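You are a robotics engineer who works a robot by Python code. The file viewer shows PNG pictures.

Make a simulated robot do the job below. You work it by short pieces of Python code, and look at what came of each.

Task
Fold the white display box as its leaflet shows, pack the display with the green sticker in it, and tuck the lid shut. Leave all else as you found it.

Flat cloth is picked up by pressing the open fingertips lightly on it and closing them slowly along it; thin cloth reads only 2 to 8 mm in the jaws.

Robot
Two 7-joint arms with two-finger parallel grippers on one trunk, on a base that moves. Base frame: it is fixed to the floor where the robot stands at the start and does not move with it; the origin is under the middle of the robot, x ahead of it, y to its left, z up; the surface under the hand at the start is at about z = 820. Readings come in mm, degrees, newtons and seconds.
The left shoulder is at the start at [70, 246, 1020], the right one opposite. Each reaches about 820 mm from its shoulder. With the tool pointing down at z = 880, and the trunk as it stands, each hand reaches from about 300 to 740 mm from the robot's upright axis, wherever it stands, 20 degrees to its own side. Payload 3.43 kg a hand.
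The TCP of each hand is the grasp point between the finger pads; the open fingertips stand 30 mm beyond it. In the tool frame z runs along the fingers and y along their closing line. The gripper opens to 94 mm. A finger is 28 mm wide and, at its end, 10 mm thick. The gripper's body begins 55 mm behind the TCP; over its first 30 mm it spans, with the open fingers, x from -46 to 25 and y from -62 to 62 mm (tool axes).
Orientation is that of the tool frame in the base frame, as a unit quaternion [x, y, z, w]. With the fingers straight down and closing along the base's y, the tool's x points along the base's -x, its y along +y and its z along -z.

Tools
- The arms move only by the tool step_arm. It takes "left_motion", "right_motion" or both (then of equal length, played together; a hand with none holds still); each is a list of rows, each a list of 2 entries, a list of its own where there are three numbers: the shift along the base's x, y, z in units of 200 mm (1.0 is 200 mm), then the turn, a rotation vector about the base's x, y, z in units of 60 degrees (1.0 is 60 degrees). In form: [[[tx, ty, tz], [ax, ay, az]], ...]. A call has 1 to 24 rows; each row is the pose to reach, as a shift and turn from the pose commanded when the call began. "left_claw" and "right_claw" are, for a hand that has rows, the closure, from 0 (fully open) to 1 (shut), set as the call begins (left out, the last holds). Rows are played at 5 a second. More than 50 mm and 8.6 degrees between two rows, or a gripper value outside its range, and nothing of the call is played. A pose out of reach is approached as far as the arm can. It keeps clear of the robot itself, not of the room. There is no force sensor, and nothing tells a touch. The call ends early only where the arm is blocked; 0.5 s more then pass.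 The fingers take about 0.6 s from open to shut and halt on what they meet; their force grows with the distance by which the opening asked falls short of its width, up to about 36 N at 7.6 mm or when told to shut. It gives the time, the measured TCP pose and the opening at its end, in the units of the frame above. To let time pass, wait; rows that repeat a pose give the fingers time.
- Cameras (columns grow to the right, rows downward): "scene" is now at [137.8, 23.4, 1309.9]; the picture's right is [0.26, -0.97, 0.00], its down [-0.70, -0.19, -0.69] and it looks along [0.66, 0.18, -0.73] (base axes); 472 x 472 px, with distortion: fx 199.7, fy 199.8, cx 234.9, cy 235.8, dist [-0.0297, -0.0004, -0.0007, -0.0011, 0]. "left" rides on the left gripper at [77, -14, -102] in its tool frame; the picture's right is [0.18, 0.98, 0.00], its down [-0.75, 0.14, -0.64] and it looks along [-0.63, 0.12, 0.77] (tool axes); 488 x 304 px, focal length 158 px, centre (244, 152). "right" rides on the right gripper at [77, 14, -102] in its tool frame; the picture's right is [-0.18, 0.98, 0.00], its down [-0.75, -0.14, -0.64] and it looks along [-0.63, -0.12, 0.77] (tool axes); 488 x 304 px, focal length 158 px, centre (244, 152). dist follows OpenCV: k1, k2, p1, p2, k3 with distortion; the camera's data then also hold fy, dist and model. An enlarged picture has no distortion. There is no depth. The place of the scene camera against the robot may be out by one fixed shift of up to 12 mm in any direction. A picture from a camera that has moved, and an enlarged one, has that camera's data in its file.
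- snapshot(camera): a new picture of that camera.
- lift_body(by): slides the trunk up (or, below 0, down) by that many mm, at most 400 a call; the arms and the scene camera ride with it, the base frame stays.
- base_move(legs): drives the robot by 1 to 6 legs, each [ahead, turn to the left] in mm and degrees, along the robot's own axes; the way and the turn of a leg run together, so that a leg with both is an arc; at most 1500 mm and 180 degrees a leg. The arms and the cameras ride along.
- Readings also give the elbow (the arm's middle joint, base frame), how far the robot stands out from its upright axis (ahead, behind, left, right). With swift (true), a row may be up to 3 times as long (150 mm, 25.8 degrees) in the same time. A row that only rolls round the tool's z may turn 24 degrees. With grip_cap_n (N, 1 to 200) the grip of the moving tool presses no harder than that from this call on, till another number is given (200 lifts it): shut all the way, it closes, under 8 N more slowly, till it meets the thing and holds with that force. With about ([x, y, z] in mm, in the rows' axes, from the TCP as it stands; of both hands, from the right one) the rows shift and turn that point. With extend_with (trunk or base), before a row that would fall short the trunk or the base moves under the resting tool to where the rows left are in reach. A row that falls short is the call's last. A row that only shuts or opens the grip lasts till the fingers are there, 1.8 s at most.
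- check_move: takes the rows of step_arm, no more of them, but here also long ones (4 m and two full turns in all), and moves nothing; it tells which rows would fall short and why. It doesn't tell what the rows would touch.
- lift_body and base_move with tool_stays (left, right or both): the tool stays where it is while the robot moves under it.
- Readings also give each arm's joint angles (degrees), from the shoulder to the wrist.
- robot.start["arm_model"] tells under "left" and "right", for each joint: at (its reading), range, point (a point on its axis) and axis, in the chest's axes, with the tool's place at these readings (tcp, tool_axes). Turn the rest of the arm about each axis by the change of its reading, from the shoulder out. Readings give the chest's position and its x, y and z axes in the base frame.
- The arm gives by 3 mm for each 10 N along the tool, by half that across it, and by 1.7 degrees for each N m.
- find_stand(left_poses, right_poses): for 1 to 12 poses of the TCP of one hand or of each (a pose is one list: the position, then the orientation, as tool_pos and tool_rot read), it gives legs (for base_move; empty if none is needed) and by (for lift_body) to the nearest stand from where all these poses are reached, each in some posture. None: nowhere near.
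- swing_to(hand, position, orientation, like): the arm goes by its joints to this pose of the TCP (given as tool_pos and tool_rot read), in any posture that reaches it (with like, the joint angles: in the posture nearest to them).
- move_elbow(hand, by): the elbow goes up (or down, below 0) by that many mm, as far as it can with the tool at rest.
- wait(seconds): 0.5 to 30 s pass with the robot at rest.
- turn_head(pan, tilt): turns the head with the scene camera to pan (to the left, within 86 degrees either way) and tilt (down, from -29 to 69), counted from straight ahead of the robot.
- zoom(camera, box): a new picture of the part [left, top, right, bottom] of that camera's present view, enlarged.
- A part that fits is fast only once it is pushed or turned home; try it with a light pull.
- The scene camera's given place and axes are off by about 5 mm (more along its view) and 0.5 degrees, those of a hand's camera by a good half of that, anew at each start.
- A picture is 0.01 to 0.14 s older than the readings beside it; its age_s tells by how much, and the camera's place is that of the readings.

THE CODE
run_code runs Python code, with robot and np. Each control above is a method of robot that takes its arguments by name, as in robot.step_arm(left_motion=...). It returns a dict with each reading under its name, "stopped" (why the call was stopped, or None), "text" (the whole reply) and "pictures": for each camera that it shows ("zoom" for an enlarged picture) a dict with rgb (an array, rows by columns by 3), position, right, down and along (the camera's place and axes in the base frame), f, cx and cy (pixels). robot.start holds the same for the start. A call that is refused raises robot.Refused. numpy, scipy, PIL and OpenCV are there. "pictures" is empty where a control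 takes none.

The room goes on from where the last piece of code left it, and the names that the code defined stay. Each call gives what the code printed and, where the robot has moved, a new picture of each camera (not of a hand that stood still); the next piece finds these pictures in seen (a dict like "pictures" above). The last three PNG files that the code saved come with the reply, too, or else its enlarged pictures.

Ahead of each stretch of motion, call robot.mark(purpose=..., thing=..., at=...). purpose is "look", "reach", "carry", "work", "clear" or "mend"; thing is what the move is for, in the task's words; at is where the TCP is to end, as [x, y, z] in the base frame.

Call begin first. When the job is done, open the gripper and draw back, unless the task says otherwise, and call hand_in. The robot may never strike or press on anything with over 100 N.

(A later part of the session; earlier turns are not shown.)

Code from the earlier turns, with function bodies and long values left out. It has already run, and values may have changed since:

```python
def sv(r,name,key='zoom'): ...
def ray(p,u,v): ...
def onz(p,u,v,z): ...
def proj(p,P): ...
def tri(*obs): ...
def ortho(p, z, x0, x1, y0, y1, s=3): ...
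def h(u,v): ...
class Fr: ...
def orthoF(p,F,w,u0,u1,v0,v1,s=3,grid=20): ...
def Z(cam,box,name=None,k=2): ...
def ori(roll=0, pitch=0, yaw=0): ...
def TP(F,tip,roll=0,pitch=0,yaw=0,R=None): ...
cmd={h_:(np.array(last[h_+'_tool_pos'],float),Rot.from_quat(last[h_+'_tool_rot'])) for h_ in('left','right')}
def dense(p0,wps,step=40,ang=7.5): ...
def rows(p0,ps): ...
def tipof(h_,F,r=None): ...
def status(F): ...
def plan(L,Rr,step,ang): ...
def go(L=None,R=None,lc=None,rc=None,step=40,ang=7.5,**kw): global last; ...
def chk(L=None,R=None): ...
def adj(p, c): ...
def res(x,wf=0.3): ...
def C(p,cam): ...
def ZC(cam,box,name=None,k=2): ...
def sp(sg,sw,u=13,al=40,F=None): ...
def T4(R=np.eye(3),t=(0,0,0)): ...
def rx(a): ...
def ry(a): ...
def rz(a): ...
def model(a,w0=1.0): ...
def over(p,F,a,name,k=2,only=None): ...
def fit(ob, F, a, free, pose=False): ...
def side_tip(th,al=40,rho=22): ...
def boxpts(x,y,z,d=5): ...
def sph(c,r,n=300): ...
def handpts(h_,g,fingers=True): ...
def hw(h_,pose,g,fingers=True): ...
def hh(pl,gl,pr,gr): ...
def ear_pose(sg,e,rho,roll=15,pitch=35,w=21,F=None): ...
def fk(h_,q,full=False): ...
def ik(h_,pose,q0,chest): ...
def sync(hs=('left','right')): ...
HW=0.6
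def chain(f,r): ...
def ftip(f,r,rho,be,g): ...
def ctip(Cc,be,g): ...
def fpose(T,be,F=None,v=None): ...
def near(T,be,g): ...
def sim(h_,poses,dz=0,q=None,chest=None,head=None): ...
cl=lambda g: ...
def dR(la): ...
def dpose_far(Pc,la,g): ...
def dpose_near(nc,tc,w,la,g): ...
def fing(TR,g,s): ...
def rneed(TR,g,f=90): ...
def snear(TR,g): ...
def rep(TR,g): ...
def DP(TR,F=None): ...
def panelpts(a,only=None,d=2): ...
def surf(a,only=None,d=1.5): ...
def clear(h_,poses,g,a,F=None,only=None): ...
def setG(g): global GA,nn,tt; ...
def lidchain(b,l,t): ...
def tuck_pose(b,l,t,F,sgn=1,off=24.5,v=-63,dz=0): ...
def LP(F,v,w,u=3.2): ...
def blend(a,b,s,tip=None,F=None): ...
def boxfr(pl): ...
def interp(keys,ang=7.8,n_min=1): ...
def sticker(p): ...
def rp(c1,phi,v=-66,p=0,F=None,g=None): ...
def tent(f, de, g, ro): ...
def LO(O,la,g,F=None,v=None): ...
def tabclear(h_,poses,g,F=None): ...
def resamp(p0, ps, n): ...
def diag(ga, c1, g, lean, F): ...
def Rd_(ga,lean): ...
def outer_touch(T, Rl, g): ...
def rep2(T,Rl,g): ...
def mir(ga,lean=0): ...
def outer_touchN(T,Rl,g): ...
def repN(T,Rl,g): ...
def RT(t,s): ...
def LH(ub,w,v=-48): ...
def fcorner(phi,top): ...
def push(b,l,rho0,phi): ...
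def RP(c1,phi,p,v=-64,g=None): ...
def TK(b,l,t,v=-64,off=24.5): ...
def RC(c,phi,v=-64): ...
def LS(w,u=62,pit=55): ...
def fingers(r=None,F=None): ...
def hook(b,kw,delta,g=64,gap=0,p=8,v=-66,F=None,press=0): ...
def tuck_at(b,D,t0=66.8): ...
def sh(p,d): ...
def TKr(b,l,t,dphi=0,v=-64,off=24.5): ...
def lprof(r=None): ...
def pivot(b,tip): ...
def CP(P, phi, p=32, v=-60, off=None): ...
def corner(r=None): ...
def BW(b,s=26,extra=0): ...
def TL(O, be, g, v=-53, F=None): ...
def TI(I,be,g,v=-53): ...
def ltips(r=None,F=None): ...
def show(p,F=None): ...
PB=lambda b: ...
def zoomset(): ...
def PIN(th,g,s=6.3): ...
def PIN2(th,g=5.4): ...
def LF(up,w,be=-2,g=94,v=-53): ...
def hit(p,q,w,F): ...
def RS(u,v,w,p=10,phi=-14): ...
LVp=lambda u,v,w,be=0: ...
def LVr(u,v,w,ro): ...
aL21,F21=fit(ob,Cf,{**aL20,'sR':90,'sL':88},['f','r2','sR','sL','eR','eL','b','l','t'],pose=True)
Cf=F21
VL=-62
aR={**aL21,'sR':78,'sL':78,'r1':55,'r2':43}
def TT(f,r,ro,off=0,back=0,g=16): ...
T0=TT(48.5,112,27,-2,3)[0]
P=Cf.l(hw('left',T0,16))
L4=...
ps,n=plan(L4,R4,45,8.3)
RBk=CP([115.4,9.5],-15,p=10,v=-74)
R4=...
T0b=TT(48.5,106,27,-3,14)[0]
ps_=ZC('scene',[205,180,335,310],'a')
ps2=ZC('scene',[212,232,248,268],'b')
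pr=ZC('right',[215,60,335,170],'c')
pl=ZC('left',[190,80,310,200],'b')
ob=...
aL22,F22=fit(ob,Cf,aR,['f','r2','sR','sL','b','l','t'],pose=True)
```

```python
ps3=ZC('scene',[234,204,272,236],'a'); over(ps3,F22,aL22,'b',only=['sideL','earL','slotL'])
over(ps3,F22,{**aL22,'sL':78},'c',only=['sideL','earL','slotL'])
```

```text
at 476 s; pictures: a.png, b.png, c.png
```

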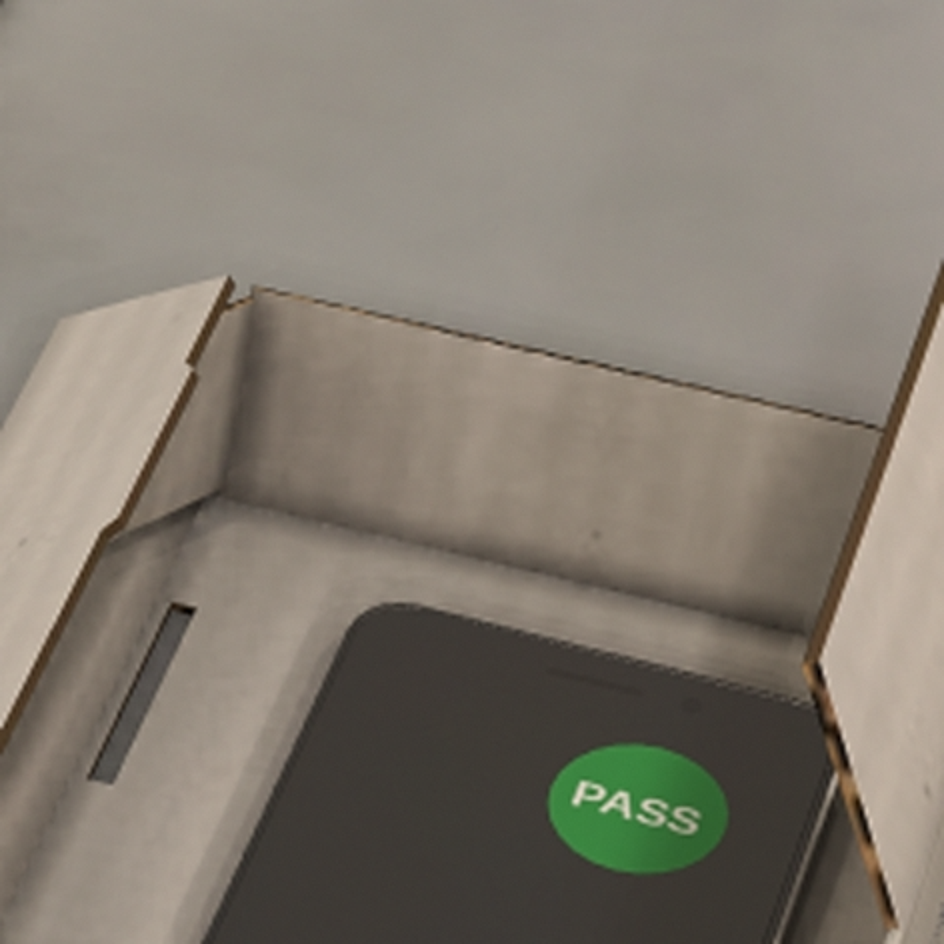

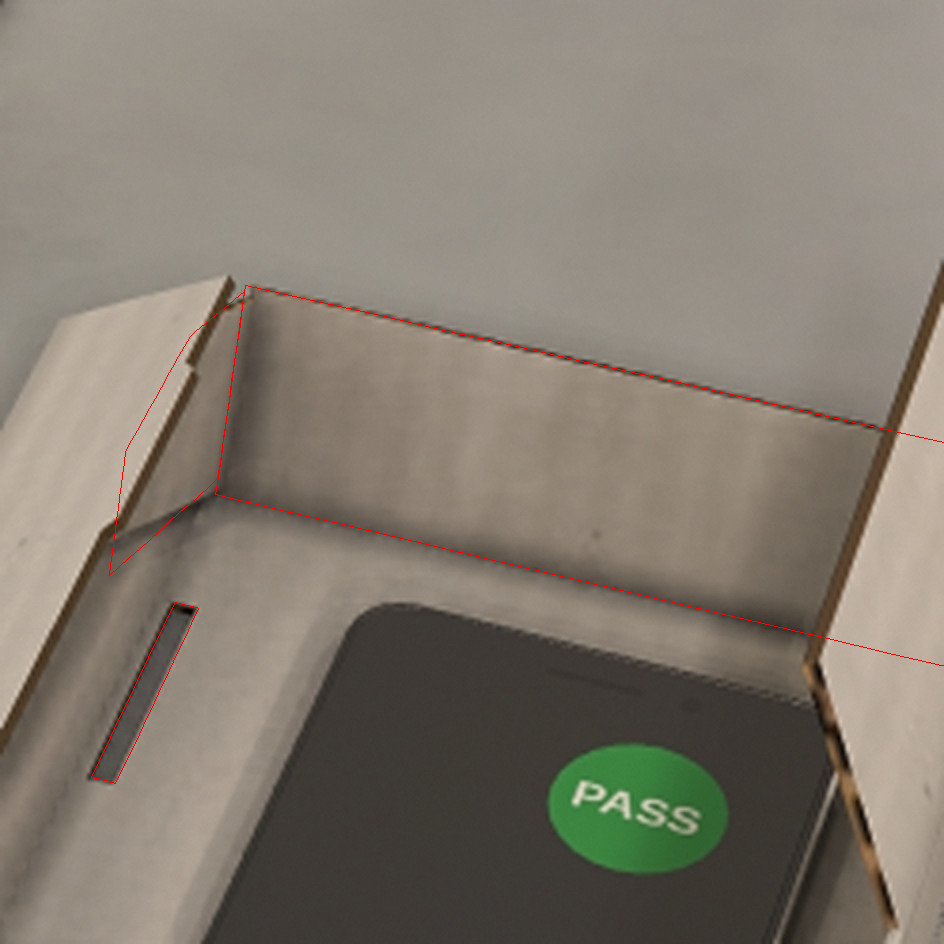

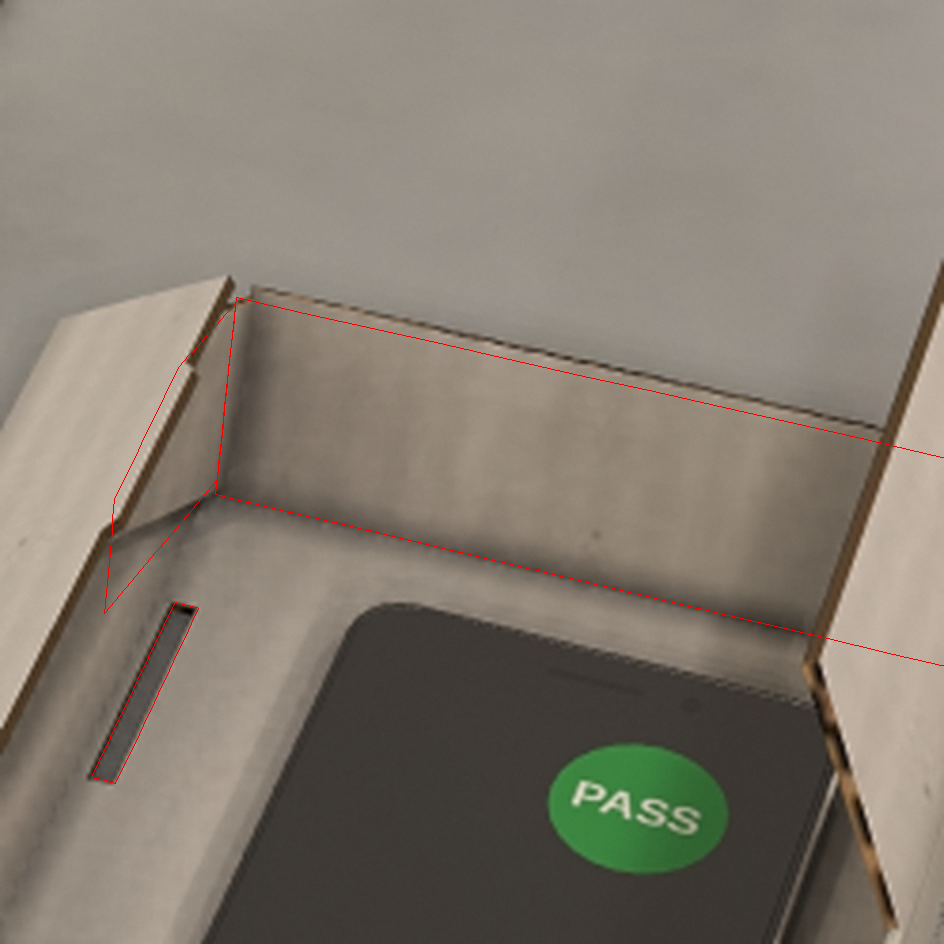

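```python
Cf=F22
RBk=CP([115.0,9.3],-15,p=10,v=-74)
T1=[TT(48.5,106,27,-2,5)[0],TT(49,108,27)[0],TT(54,111,26.5)[0],TT(60,110,26)[0]]
robot.mark(purpose='work',thing='white display box',at=T1[-1][0].round().tolist())
go(L=T1,R=[RBk])
status(Cf); print(ltips(),corner())
ps_=ZC('scene',[205,180,335,310],'a');ps2=ZC('scene',[212,232,248,268],'b');ps3=ZC('scene',[234,204,272,236],'c')
```

```text
left tip [-10.1 -64.4  28.9] err [-1.9 -2.6  0. ] [ 0.4 -0.1  0.2] w 16.3 q [70.2, 63.7, 108.8, 98.3, -26.7, -81.4, -137.0]
right tip [129.5 -74.6  19.9] err [ 2.1 -2.5  2. ] [ 0.1 -0.  -0.1] w 0.0 q [106.0, -2.1, 56.3, 118.0, -24.6, 135.9, -81.9]
t 476.9 chest [17.5, 10.6, 1018.7] stopped None
[array([-15.1, -64.4,  22.4]), array([ -5.2, -64.4,  35.4])] [116.2 -76.5   9.1]
at 477 s; pictures: scene, left, a.png, b.png, c.png
```

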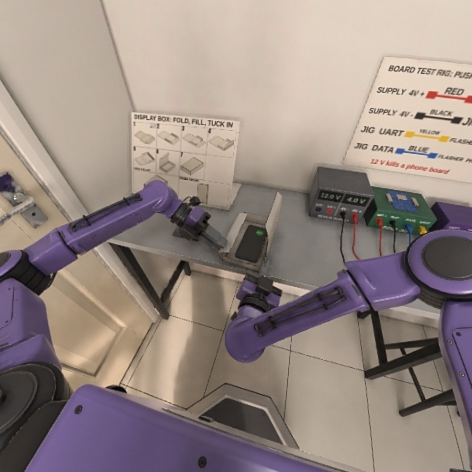

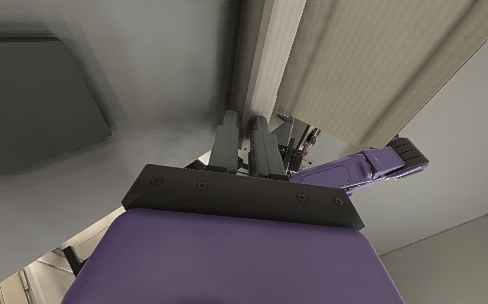

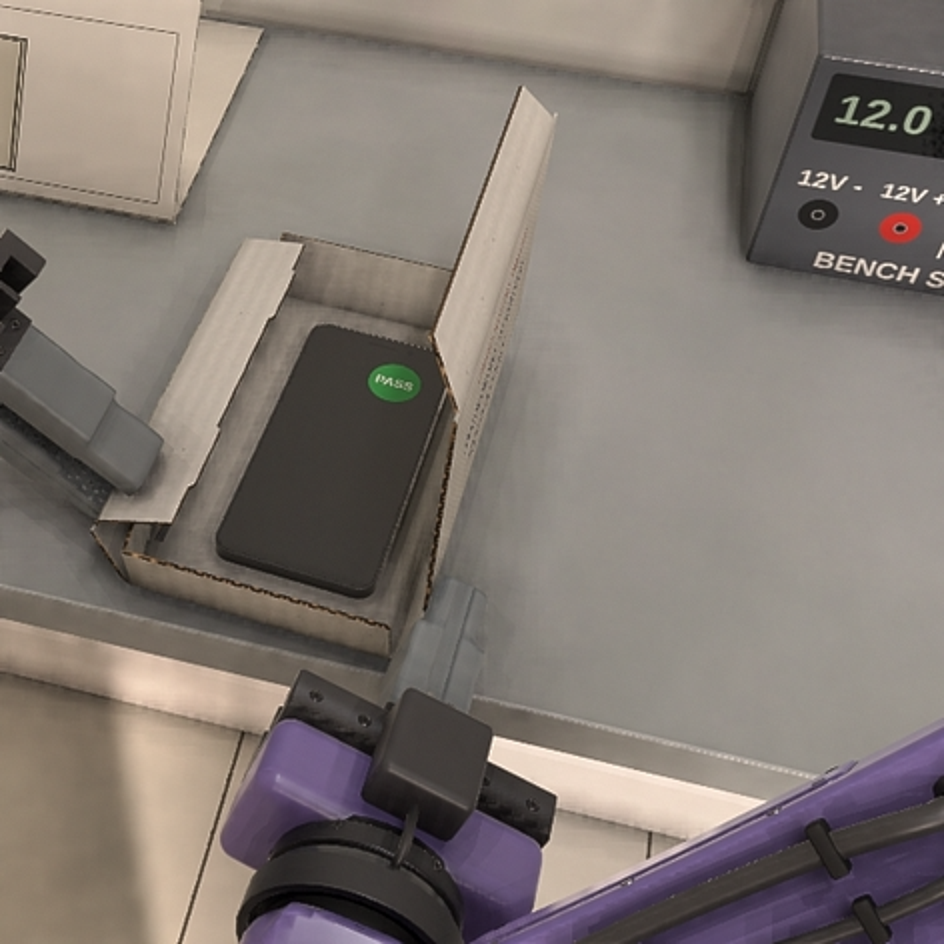

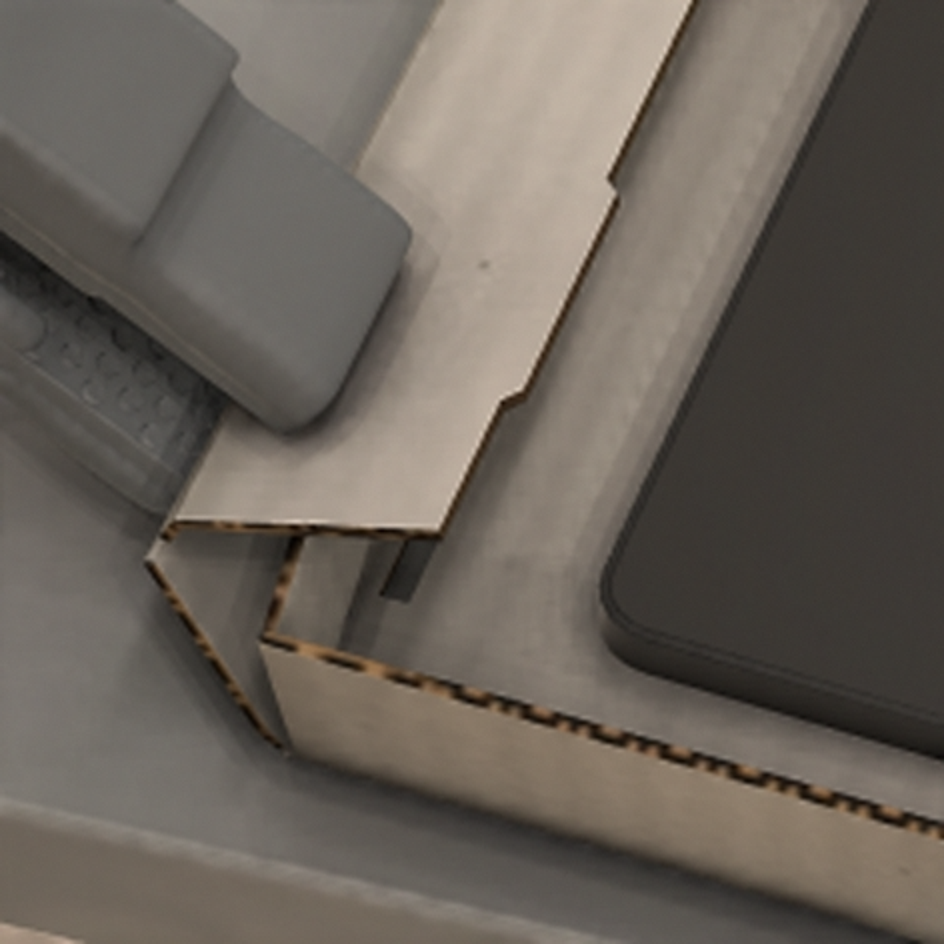

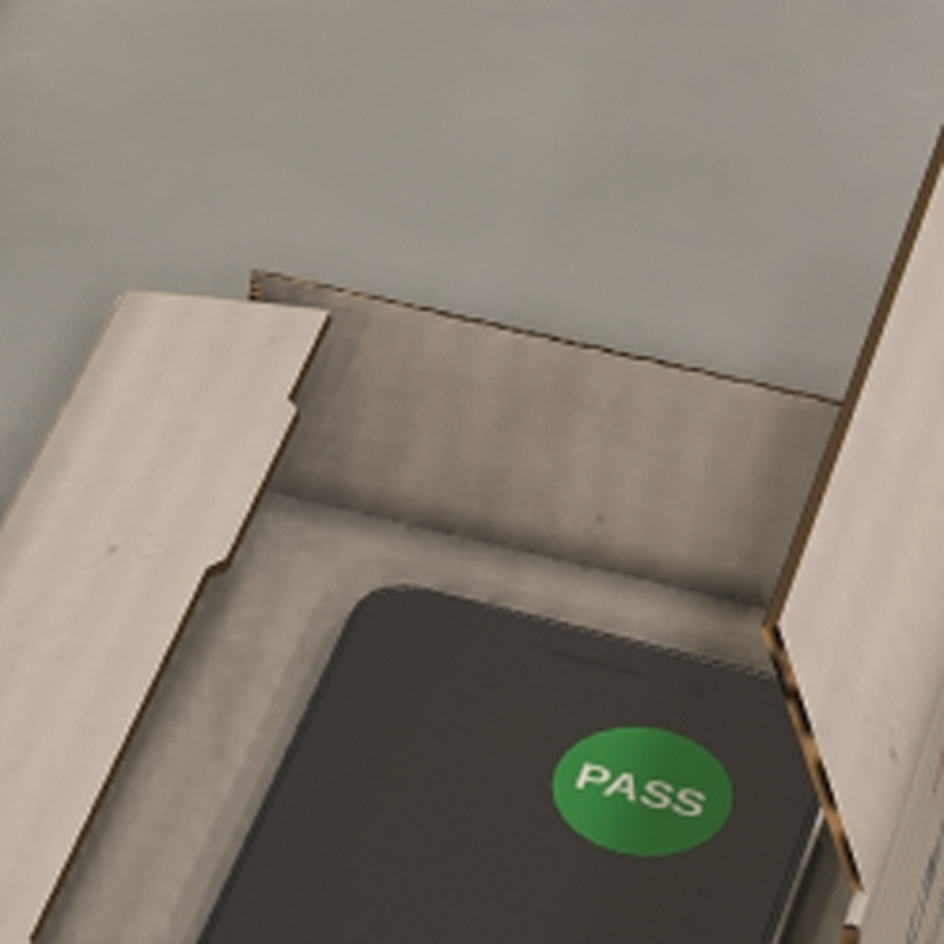

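```python
ob=[(ps2,'front',0,(286,752)),(ps2,'front',1,(148,559)),(ps2,'inner',0,(174,524)),(ps2,'inner',1,(441,534)),(ps2,'sideR',1,(264,638)),(ps2,'slotR',3,(383,596)),(ps2,'slotR',2,(408,601)),
    (ps_,'back',0,(392,658)),(ps_,'sideR',2,(391,627)),(ps3,'sideL',1,(256,271)),(ps3,'inner',11,(124,292)),(ps3,'inner',10,(329,313)),
    (ps_,'lid',2,(556,114)),(ps_,'tuck',2,(522,86)),(ps_,'tuck',1,(434,334)),(ps_,'tuck',0,(457,413))]
aL23,F23=fit(ob,Cf,{**aL22,'f':60,'r2':52},['f','r2','sR','sL','b','l','t'],pose=True)
def RC2(u,w,v=-80,p=25,phi=0):
    # (u,w): lower tip corner on the +u side
    f=np.radians(phi); y2=np.array([np.cos(f),0,np.sin(f)]); x=np.array([np.sin(f),0,-np.cos(f)]); z=np.array([0,1.,0])
    Rl=rx(-p)@np.stack([x,np.cross(z,x),z],1)
    return TP(Cf,np.array([u,v,w-1.5])-14*Rl[:,0]-10*(rx(-p)@y2),R=Rl)
aO={**aL22,'eR':80,'eL':78}
L5=[TT(53,105,27)[0],TT(48.5,100,27,-2,6)[0],TT(48.5,106,27,-3,20)[0],TP(Cf,[-42,-45,50],R=ori(0,54,-90)),TP(Cf,[-34,-15,60],R=rx(2)@ori(0,45,-90)),TP(Cf,[-24,15,66],R=rx(4)@ori(0,36,-90)),TP(Cf,[-12,45,68],R=rx(6)@ori(0,27,-90)),TP(Cf,[2,75,68],R=rx(8)@ori(0,18,-90)),TP(Cf,[16,105,62],R=rx(10)@ori(0,9,-90)),LVr(26,128,46,12),LVr(27,130,25,12)]
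R5=[RBk,RBk,sh(RBk,[4,-14,2]),RS(131,-114,25),RS(105,-122,30,13,-12),RS(75,-123,38,16,-10),RS(45,-122,48,19,-7),RS(18,-118,57,22,-4),RC2(4,52,-104),RC2(3,51,-88),RC2(3,48.5,-79)]
ps,n=plan(L5,R5,48,8.5); print(n,len(dense(cmd['left'],L5,48,8.5)),len(dense(cmd['right'],R5,48,8.5)))
print(clear('left',ps['left'],16,aO,Cf)); print(clear('right',ps['right'],0,aO,Cf),tabclear('right',ps['right'],0))
print([float(hh(p,16,q,0)) for p,q in zip(ps['left'],ps['right'])])
chk(L=ps['left'],R=ps['right'])
```

```text
{'f': 64.1, 'r2': 49.2, 'sR': 75.7, 'sL': 69.1, 'b': 64.8, 'l': 28.7, 't': 29.0, 'du': 0.5, 'dv': 0.0, 'dth': -0.0} res mm [-0.3, 0.1, -0.0, -0.4, -0.1, -0.5, -0.3, 0.1, -0.6, -0.5, 0.3, 0.3, 0.7, 0.7, 0.2, 0.4, 0.5, 0.4, -0.6, -0.6, 0.4, -0.6, -0.1, 0.0, -0.2, 0.1, 0.2, -0.8, -0.5, 0.2, 0.4, 0.6]
19 19 11
[0.0, 1.0, 4.0, 15.0, 22.0, 29.0, 29.0, 31.0, 30.0, 31.0, 28.0, 25.0, 22.0, 20.0, 15.0, 12.0, 15.0, 16.0, 10.0]
[0.0, 0.0, 1.0, 17.0, 20.0, 23.0, 26.0, 26.0, 16.0, 3.0, 1.0, 1.0, 1.0, 1.0, 1.0, 1.0, 1.0, 1.0, 1.0] [2.0, 2.0, 4.0, 18.0, 29.0, 35.0, 43.0, 49.0, 51.0, 50.0, 47.0, 47.0, 47.0, 47.0, 47.0, 47.0, 47.0, 47.0, 47.0]
[111.0, 115.0, 131.0, 153.0, 137.0, 116.0, 97.0, 88.0, 77.0, 76.0, 82.0, 97.0, 104.0, 112.0, 120.0, 130.0, 135.0, 141.0, 137.0]
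every row is in reach
at 477 s; pictures: scene
```

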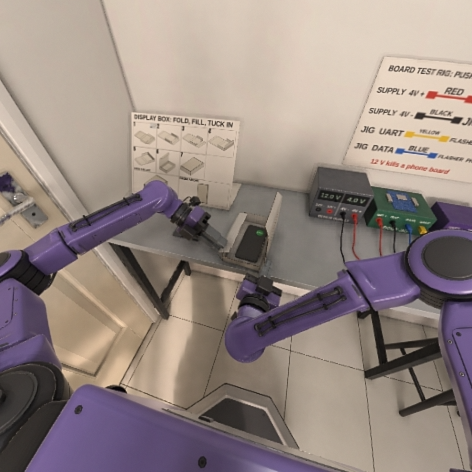

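```python
L5=[TT(54,105,27)[0],TT(48.5,102,27,-2,6)[0],TT(48.5,102,27,-3,20)[0]]
for (u,v,w),k in zip([(-44,-42,48),(-38,-16,58),(-28,10,65),(-17,36,68),(-6,62,69),(5,88,68),(16,112,60),(25,128,45)],np.arange(1,9)/8):
    L5.append(TP(Cf,[u,v,w],R=rx(12*k)@ori(0,63*(1-k),-90)))
L5.append(LVr(27,130,25,12))
R5=[RBk,RBk,sh(RBk,[4,-14,2]),RS(131,-114,25),RS(108,-122,30,13,-12),RS(82,-123,37,15,-10),RS(56,-122,45,18,-8),RS(32,-120,53,20,-5),RS(10,-114,60,23,-2),RC2(4,53,-102),RC2(3,51.5,-88),RC2(3,49.5,-79)]
ps,n=plan(L5,R5,48,8.55); print(n)
robot.mark(purpose='mend',thing='white display box',at=L5[-1][0].round().tolist())
go(L=L5,R=R5,step=48,ang=8.55)
status(Cf)
ps_=ZC('scene',[205,180,335,310],'a');ps2=ZC('scene',[212,232,248,268],'b');ps3=ZC('scene',[234,204,272,236],'c')
```

```text
13
left tip [ 26.4 127.7  25.9] err [-0.4 -2.4  0.9] [ 0.   0.4 -0.3] w 15.7 q [95.1, 13.9, 88.5, 50.3, -62.0, -99.7, -117.5]
right tip [ -7.  -76.6  61.5] err [-0.  -3.5  0.9] [-0.3  0.1 -0.1] w 0.0 q [100.5, -14.4, 77.1, 91.9, -3.0, 122.9, -110.3]
t 480.3 chest [17.8, 10.7, 1018.2] stopped None
at 480 s; pictures: scene, right, left, a.png, b.png, c.png
```

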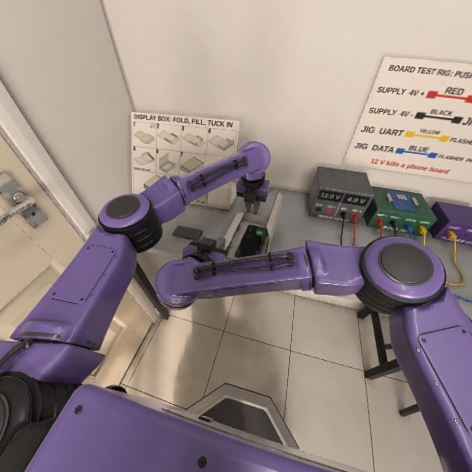

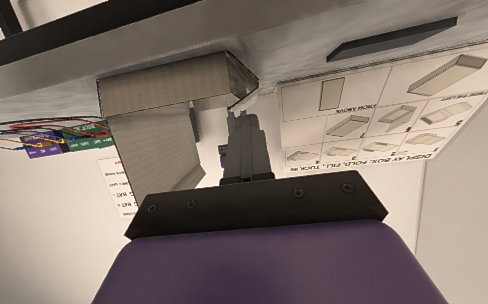

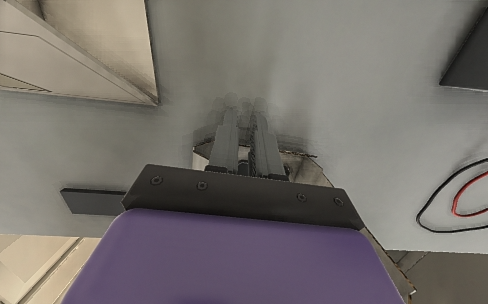

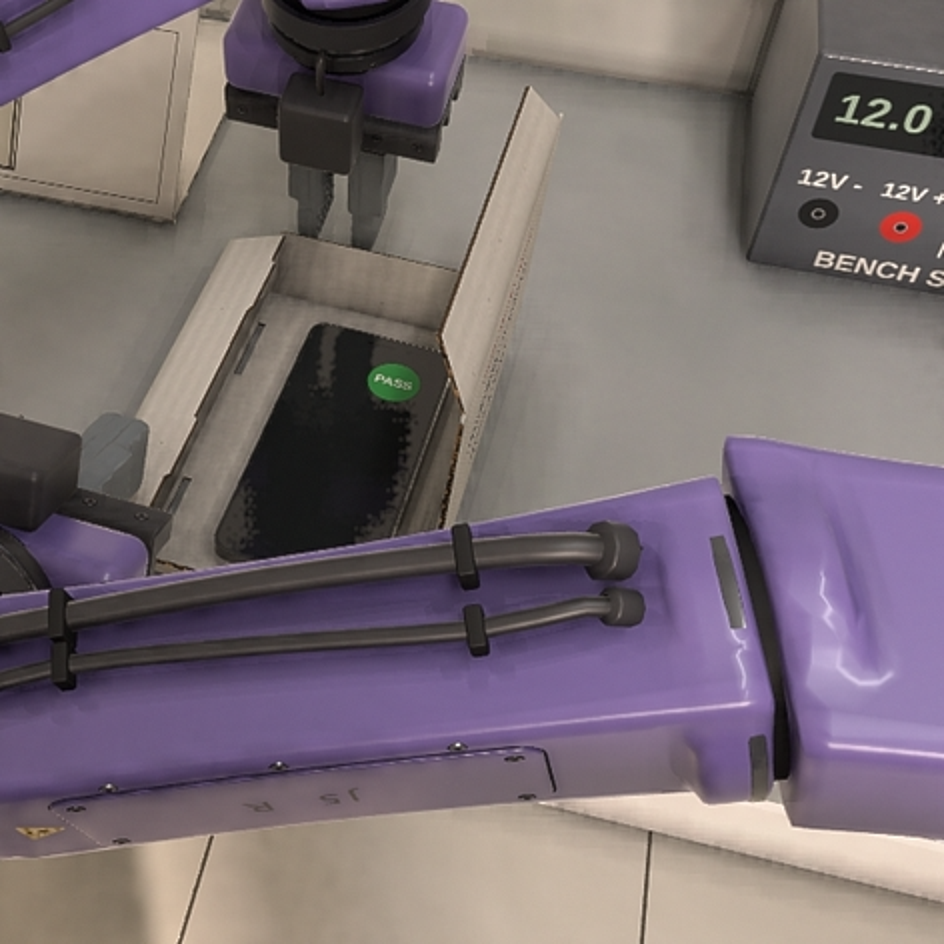

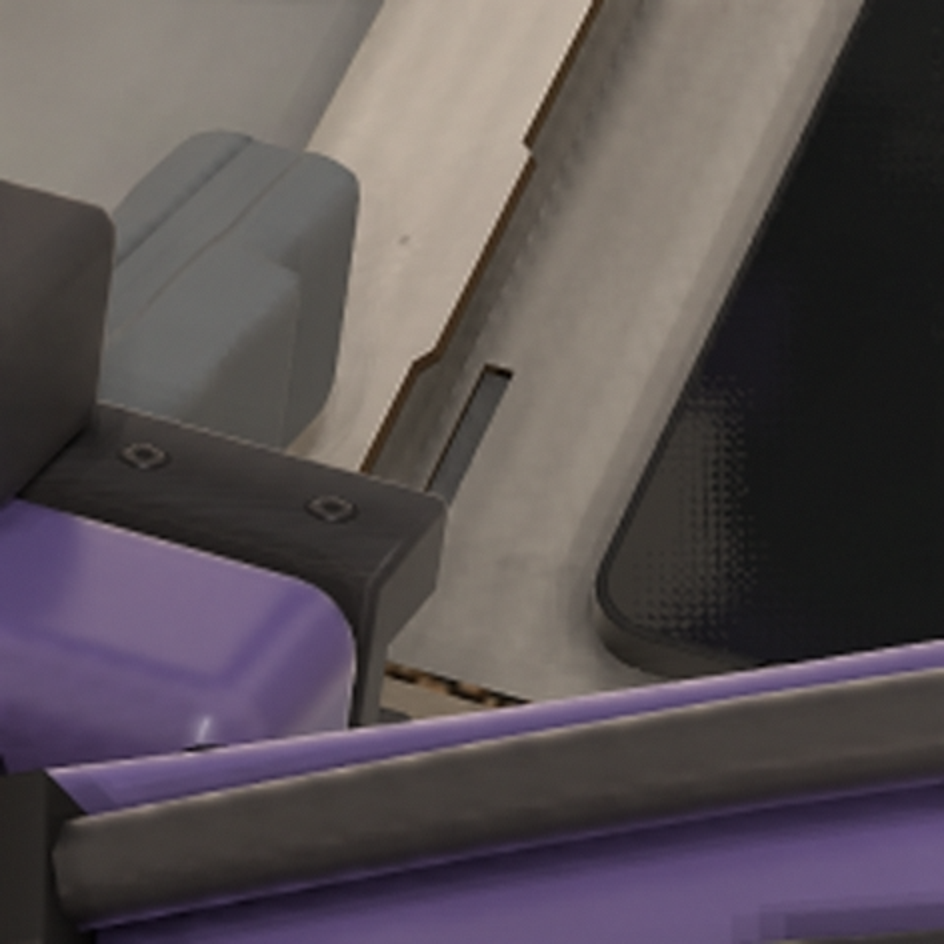

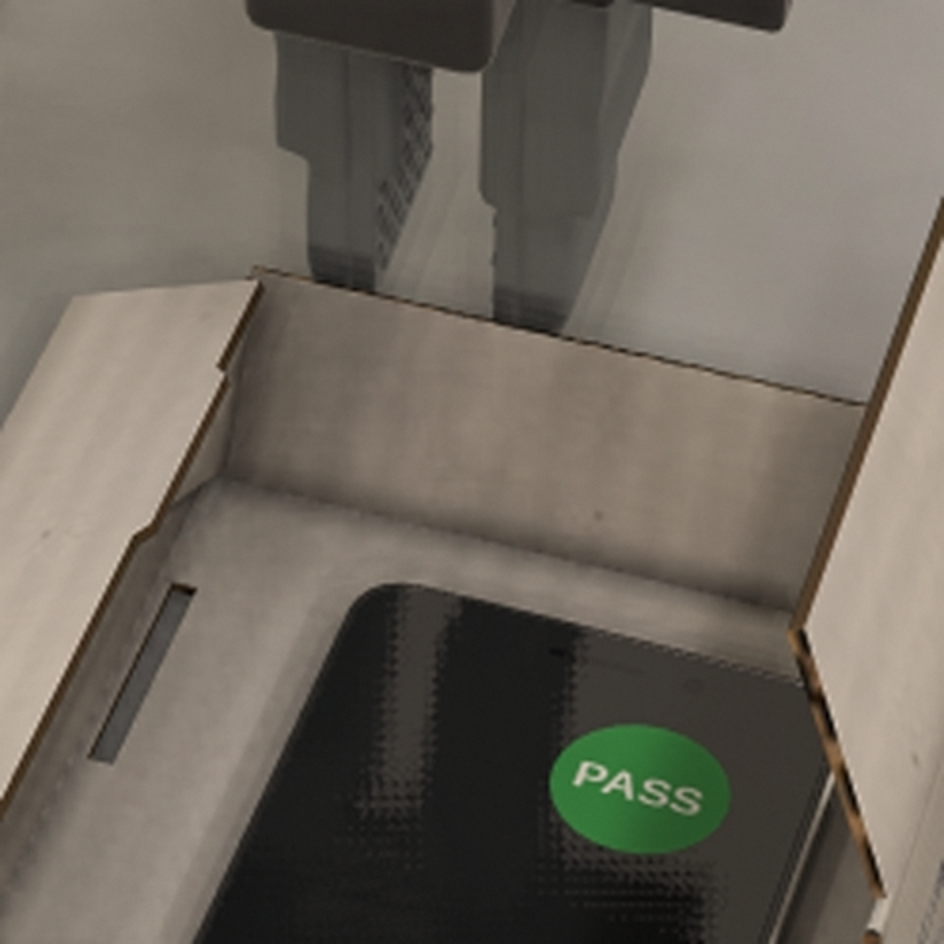

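```python
L6=[LVr(27,128,24.5,12),LVr(27,124,24,12),LVr(27,119.5,24,12),LVr(27,116,24,12)]
R6=[RC2(3,43,-78),RC2(3,40,-78),RC2(3,38.3,-78),RC2(3,37,-78)]
robot.mark(purpose='mend',thing='white display box',at=L6[-1][0].round().tolist())
go(L=L6,R=R6)
status(Cf)
ps_=ZC('scene',[205,180,335,310],'a');pr=ZC('right',[195,45,295,135],'b');ps3=ZC('scene',[234,204,272,236],'c')
```

```text
left tip [ 26.  113.4  23.3] err [-0.9 -2.7 -0.7] [ 0.1  0.4 -0.3] w 15.7 q [94.7, 17.3, 89.4, 57.1, -62.9, -100.5, -113.8]
right tip [ -8.  -75.7  50.1] err [-1.  -3.6  1.9] [-0.1  0.2 -0. ] w 0.0 q [99.6, -14.8, 76.0, 91.5, -3.5, 122.4, -109.3]
t 481.4 chest [17.3, 9.6, 1017.1] stopped None
at 481 s; pictures: scene, right, left, a.png, b.png, c.png
```

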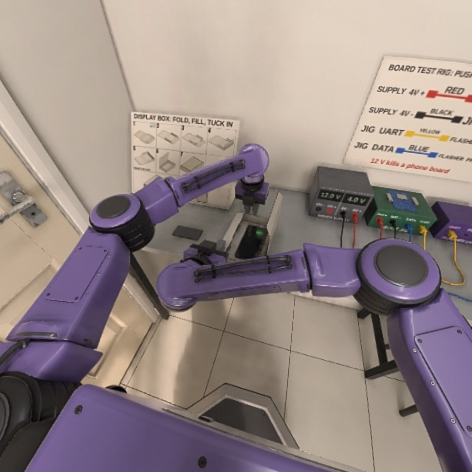

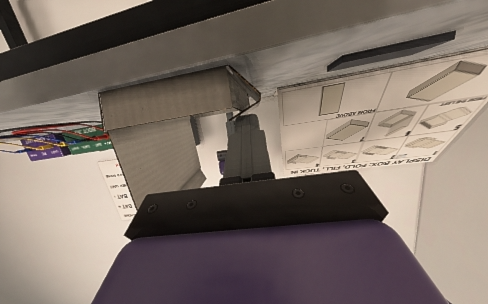

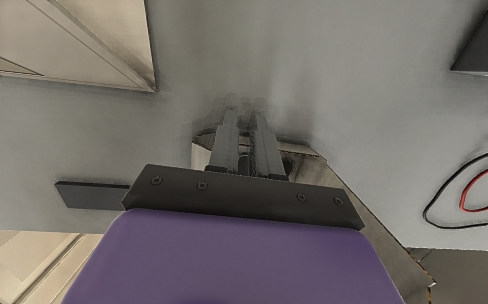

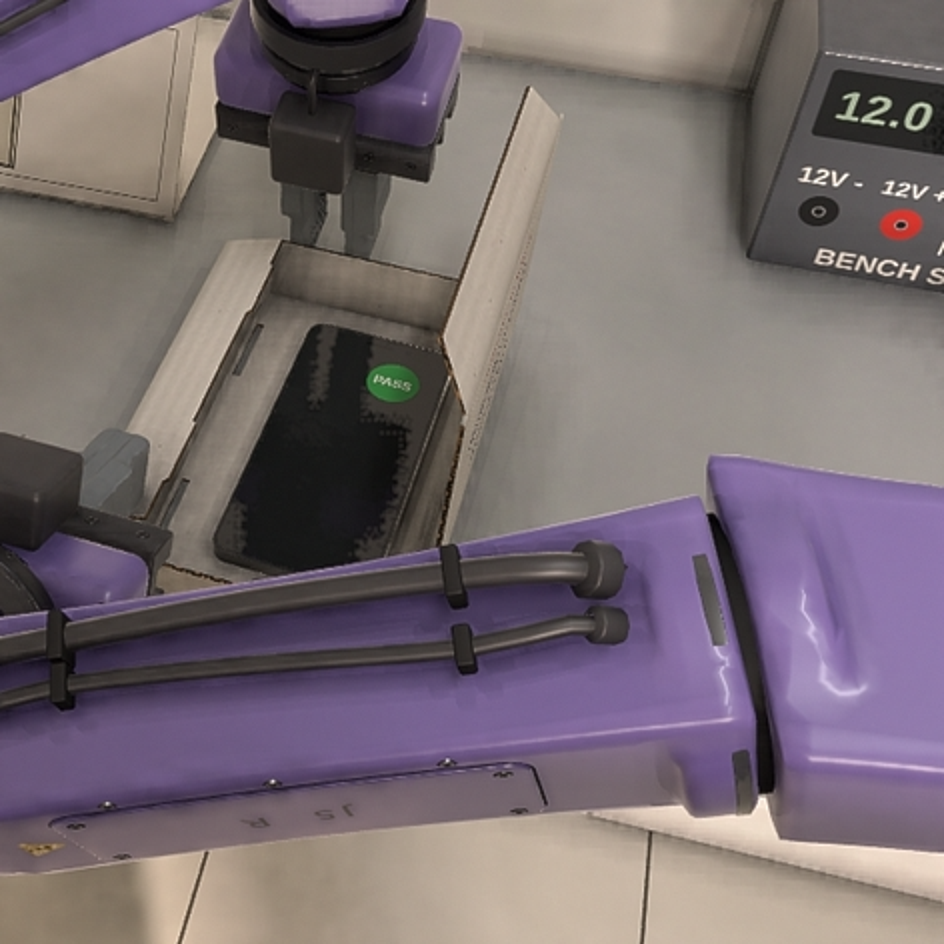

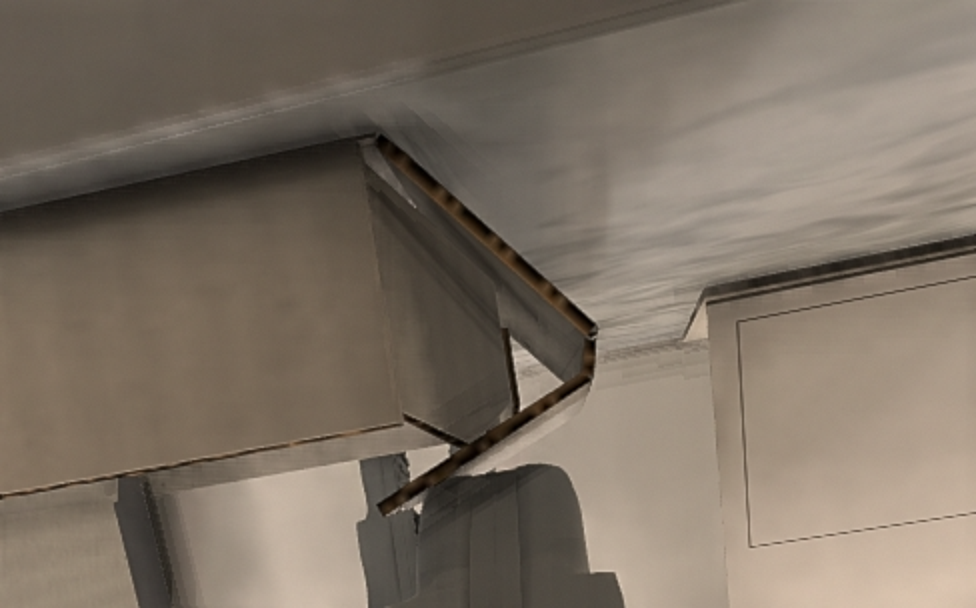

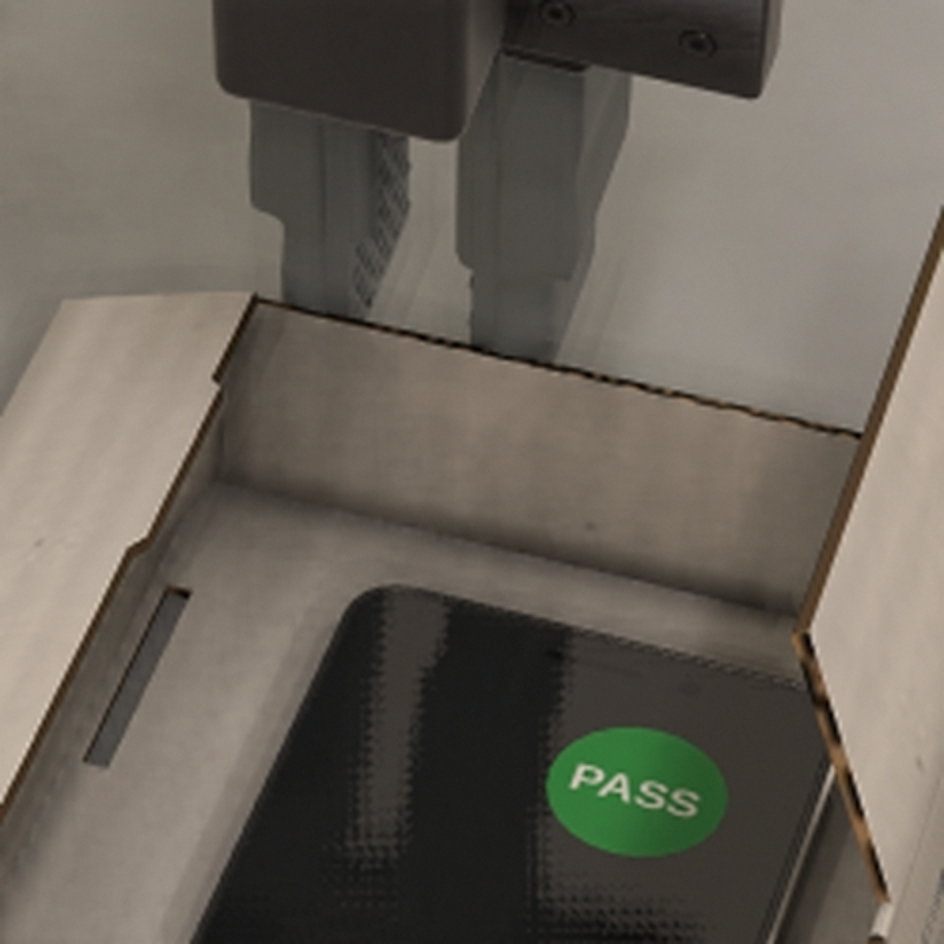

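```python
ob=[(pr,'front',0,(379,137)),(pr,'front',1,(593,333)),(pr,'inner',0,(588,377)),(pr,'inner',1,(381,509)),(pr,'sideR',1,(403,423)),(pr,'earR',2,(514,415)),
    (ps3,'sideL',1,(254,297)),(ps3,'inner',11,(63,300)),(ps3,'inner',10,(254,293)),(ps3,'slotL',3,(167,586)),(ps3,'slotL',2,(191,591)),(ps3,'slotL',0,(84,762)),(ps3,'slotL',1,(108,766))]
aL24,F24=fit(ob,Cf,{**aO,'sL':85},['f','r1','r2','sR','sL','eR'],pose=True)
over(pr,F24,aL24,'a',only=['front','ridge','inner','sideR','earR']); over(ps3,F24,aL24,'b',only=['inner','sideL','earL','slotL'])
P=model(aL24,HW); print(P['inner'].round(1)[[0,1]],P['earR'].round(1))
```

```text
{'f': 49.3, 'r1': 56.3, 'r2': 52.5, 'sR': 74.4, 'sL': 79.5, 'eR': 74.8, 'du': -0.1, 'dv': -2.7, 'dth': -0.6} res mm [-0.7, 0.1, 0.7, 0.5, 0.7, -0.2, 0.2, 0.3, -0.1, 0.3, 0.0, 0.1, -2.7, -1.7, 0.6, -0.0, 0.3, 0.3, 0.9, 0.4, 0.8, 0.5, 0.3, 0.2, 0.4, 0.5]
[[-20.4 -91.5  29.5]
 [  7.9 -88.5  40.8]] [[   1.5  -94.2    3. ]
 [  -9.3  -56.1   13.7]
 [  -9.3  -61.1   31.5]
 [  -4.   -82.4   36.2]
 [   1.5 -101.9   30.7]]
at 481 s; pictures: a.png, b.png
```

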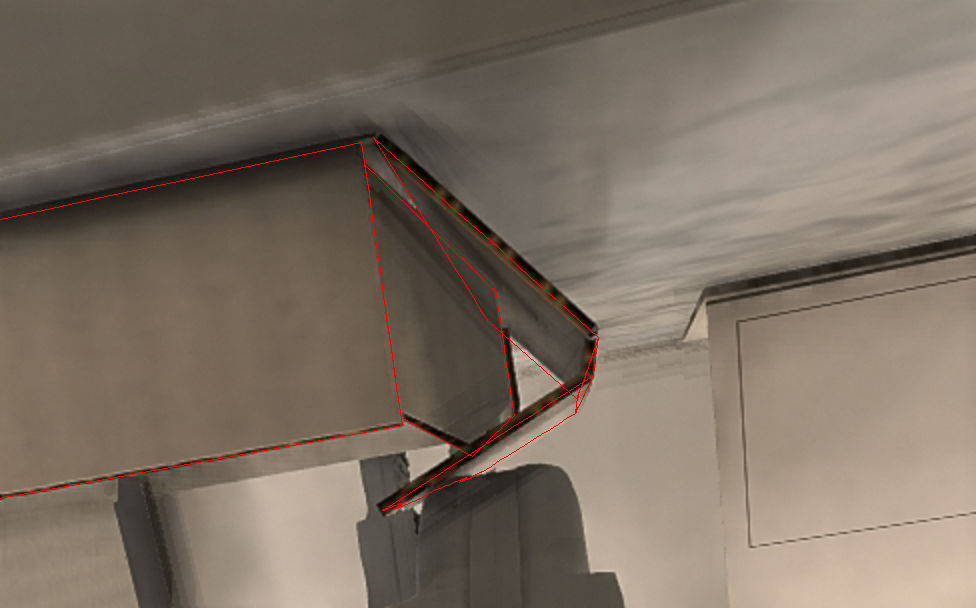

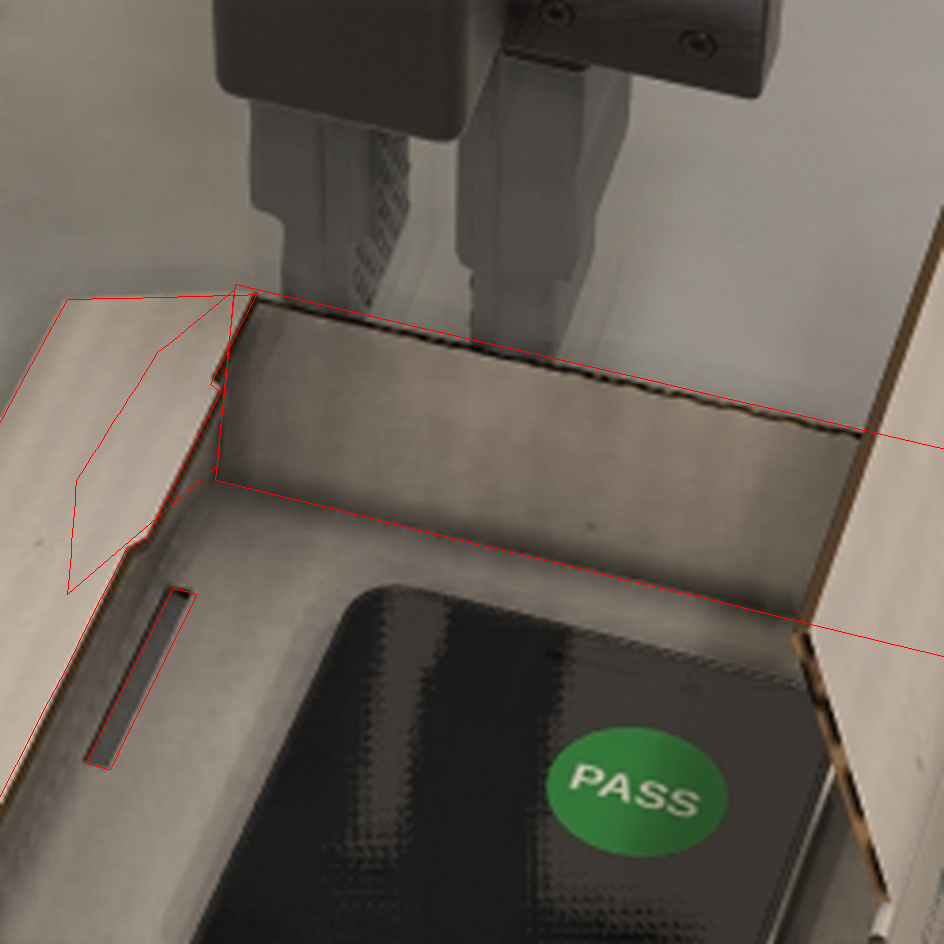

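```python
go(L=[LVr(27,113.5,24,12),LVr(27,111.5,24,12)],R=[RC2(3,35.5,-78),RC2(3,34,-78)])
status(Cf)
ps_=ZC('scene',[205,180,335,310],'a');pr=ZC('right',[195,45,295,135],'b');ps3=ZC('scene',[234,204,272,236],'c')
```

```text
left tip [ 26.2 108.2  25. ] err [-0.6 -3.4  1. ] [ 0.1  0.4 -0.3] w 15.7 q [94.9, 18.4, 89.1, 59.2, -62.7, -100.4, -112.8]
right tip [ -7.3 -74.   50.6] err [-0.3 -2.   5.2] [ 0.3  0.1 -0.2] w 0.0 q [99.6, -14.9, 75.7, 91.5, -3.8, 122.4, -109.0]
t 482.3 chest [17.0, 9.2, 1017.2] stopped None
at 482 s; pictures: scene, left, a.png, b.png, c.png
```

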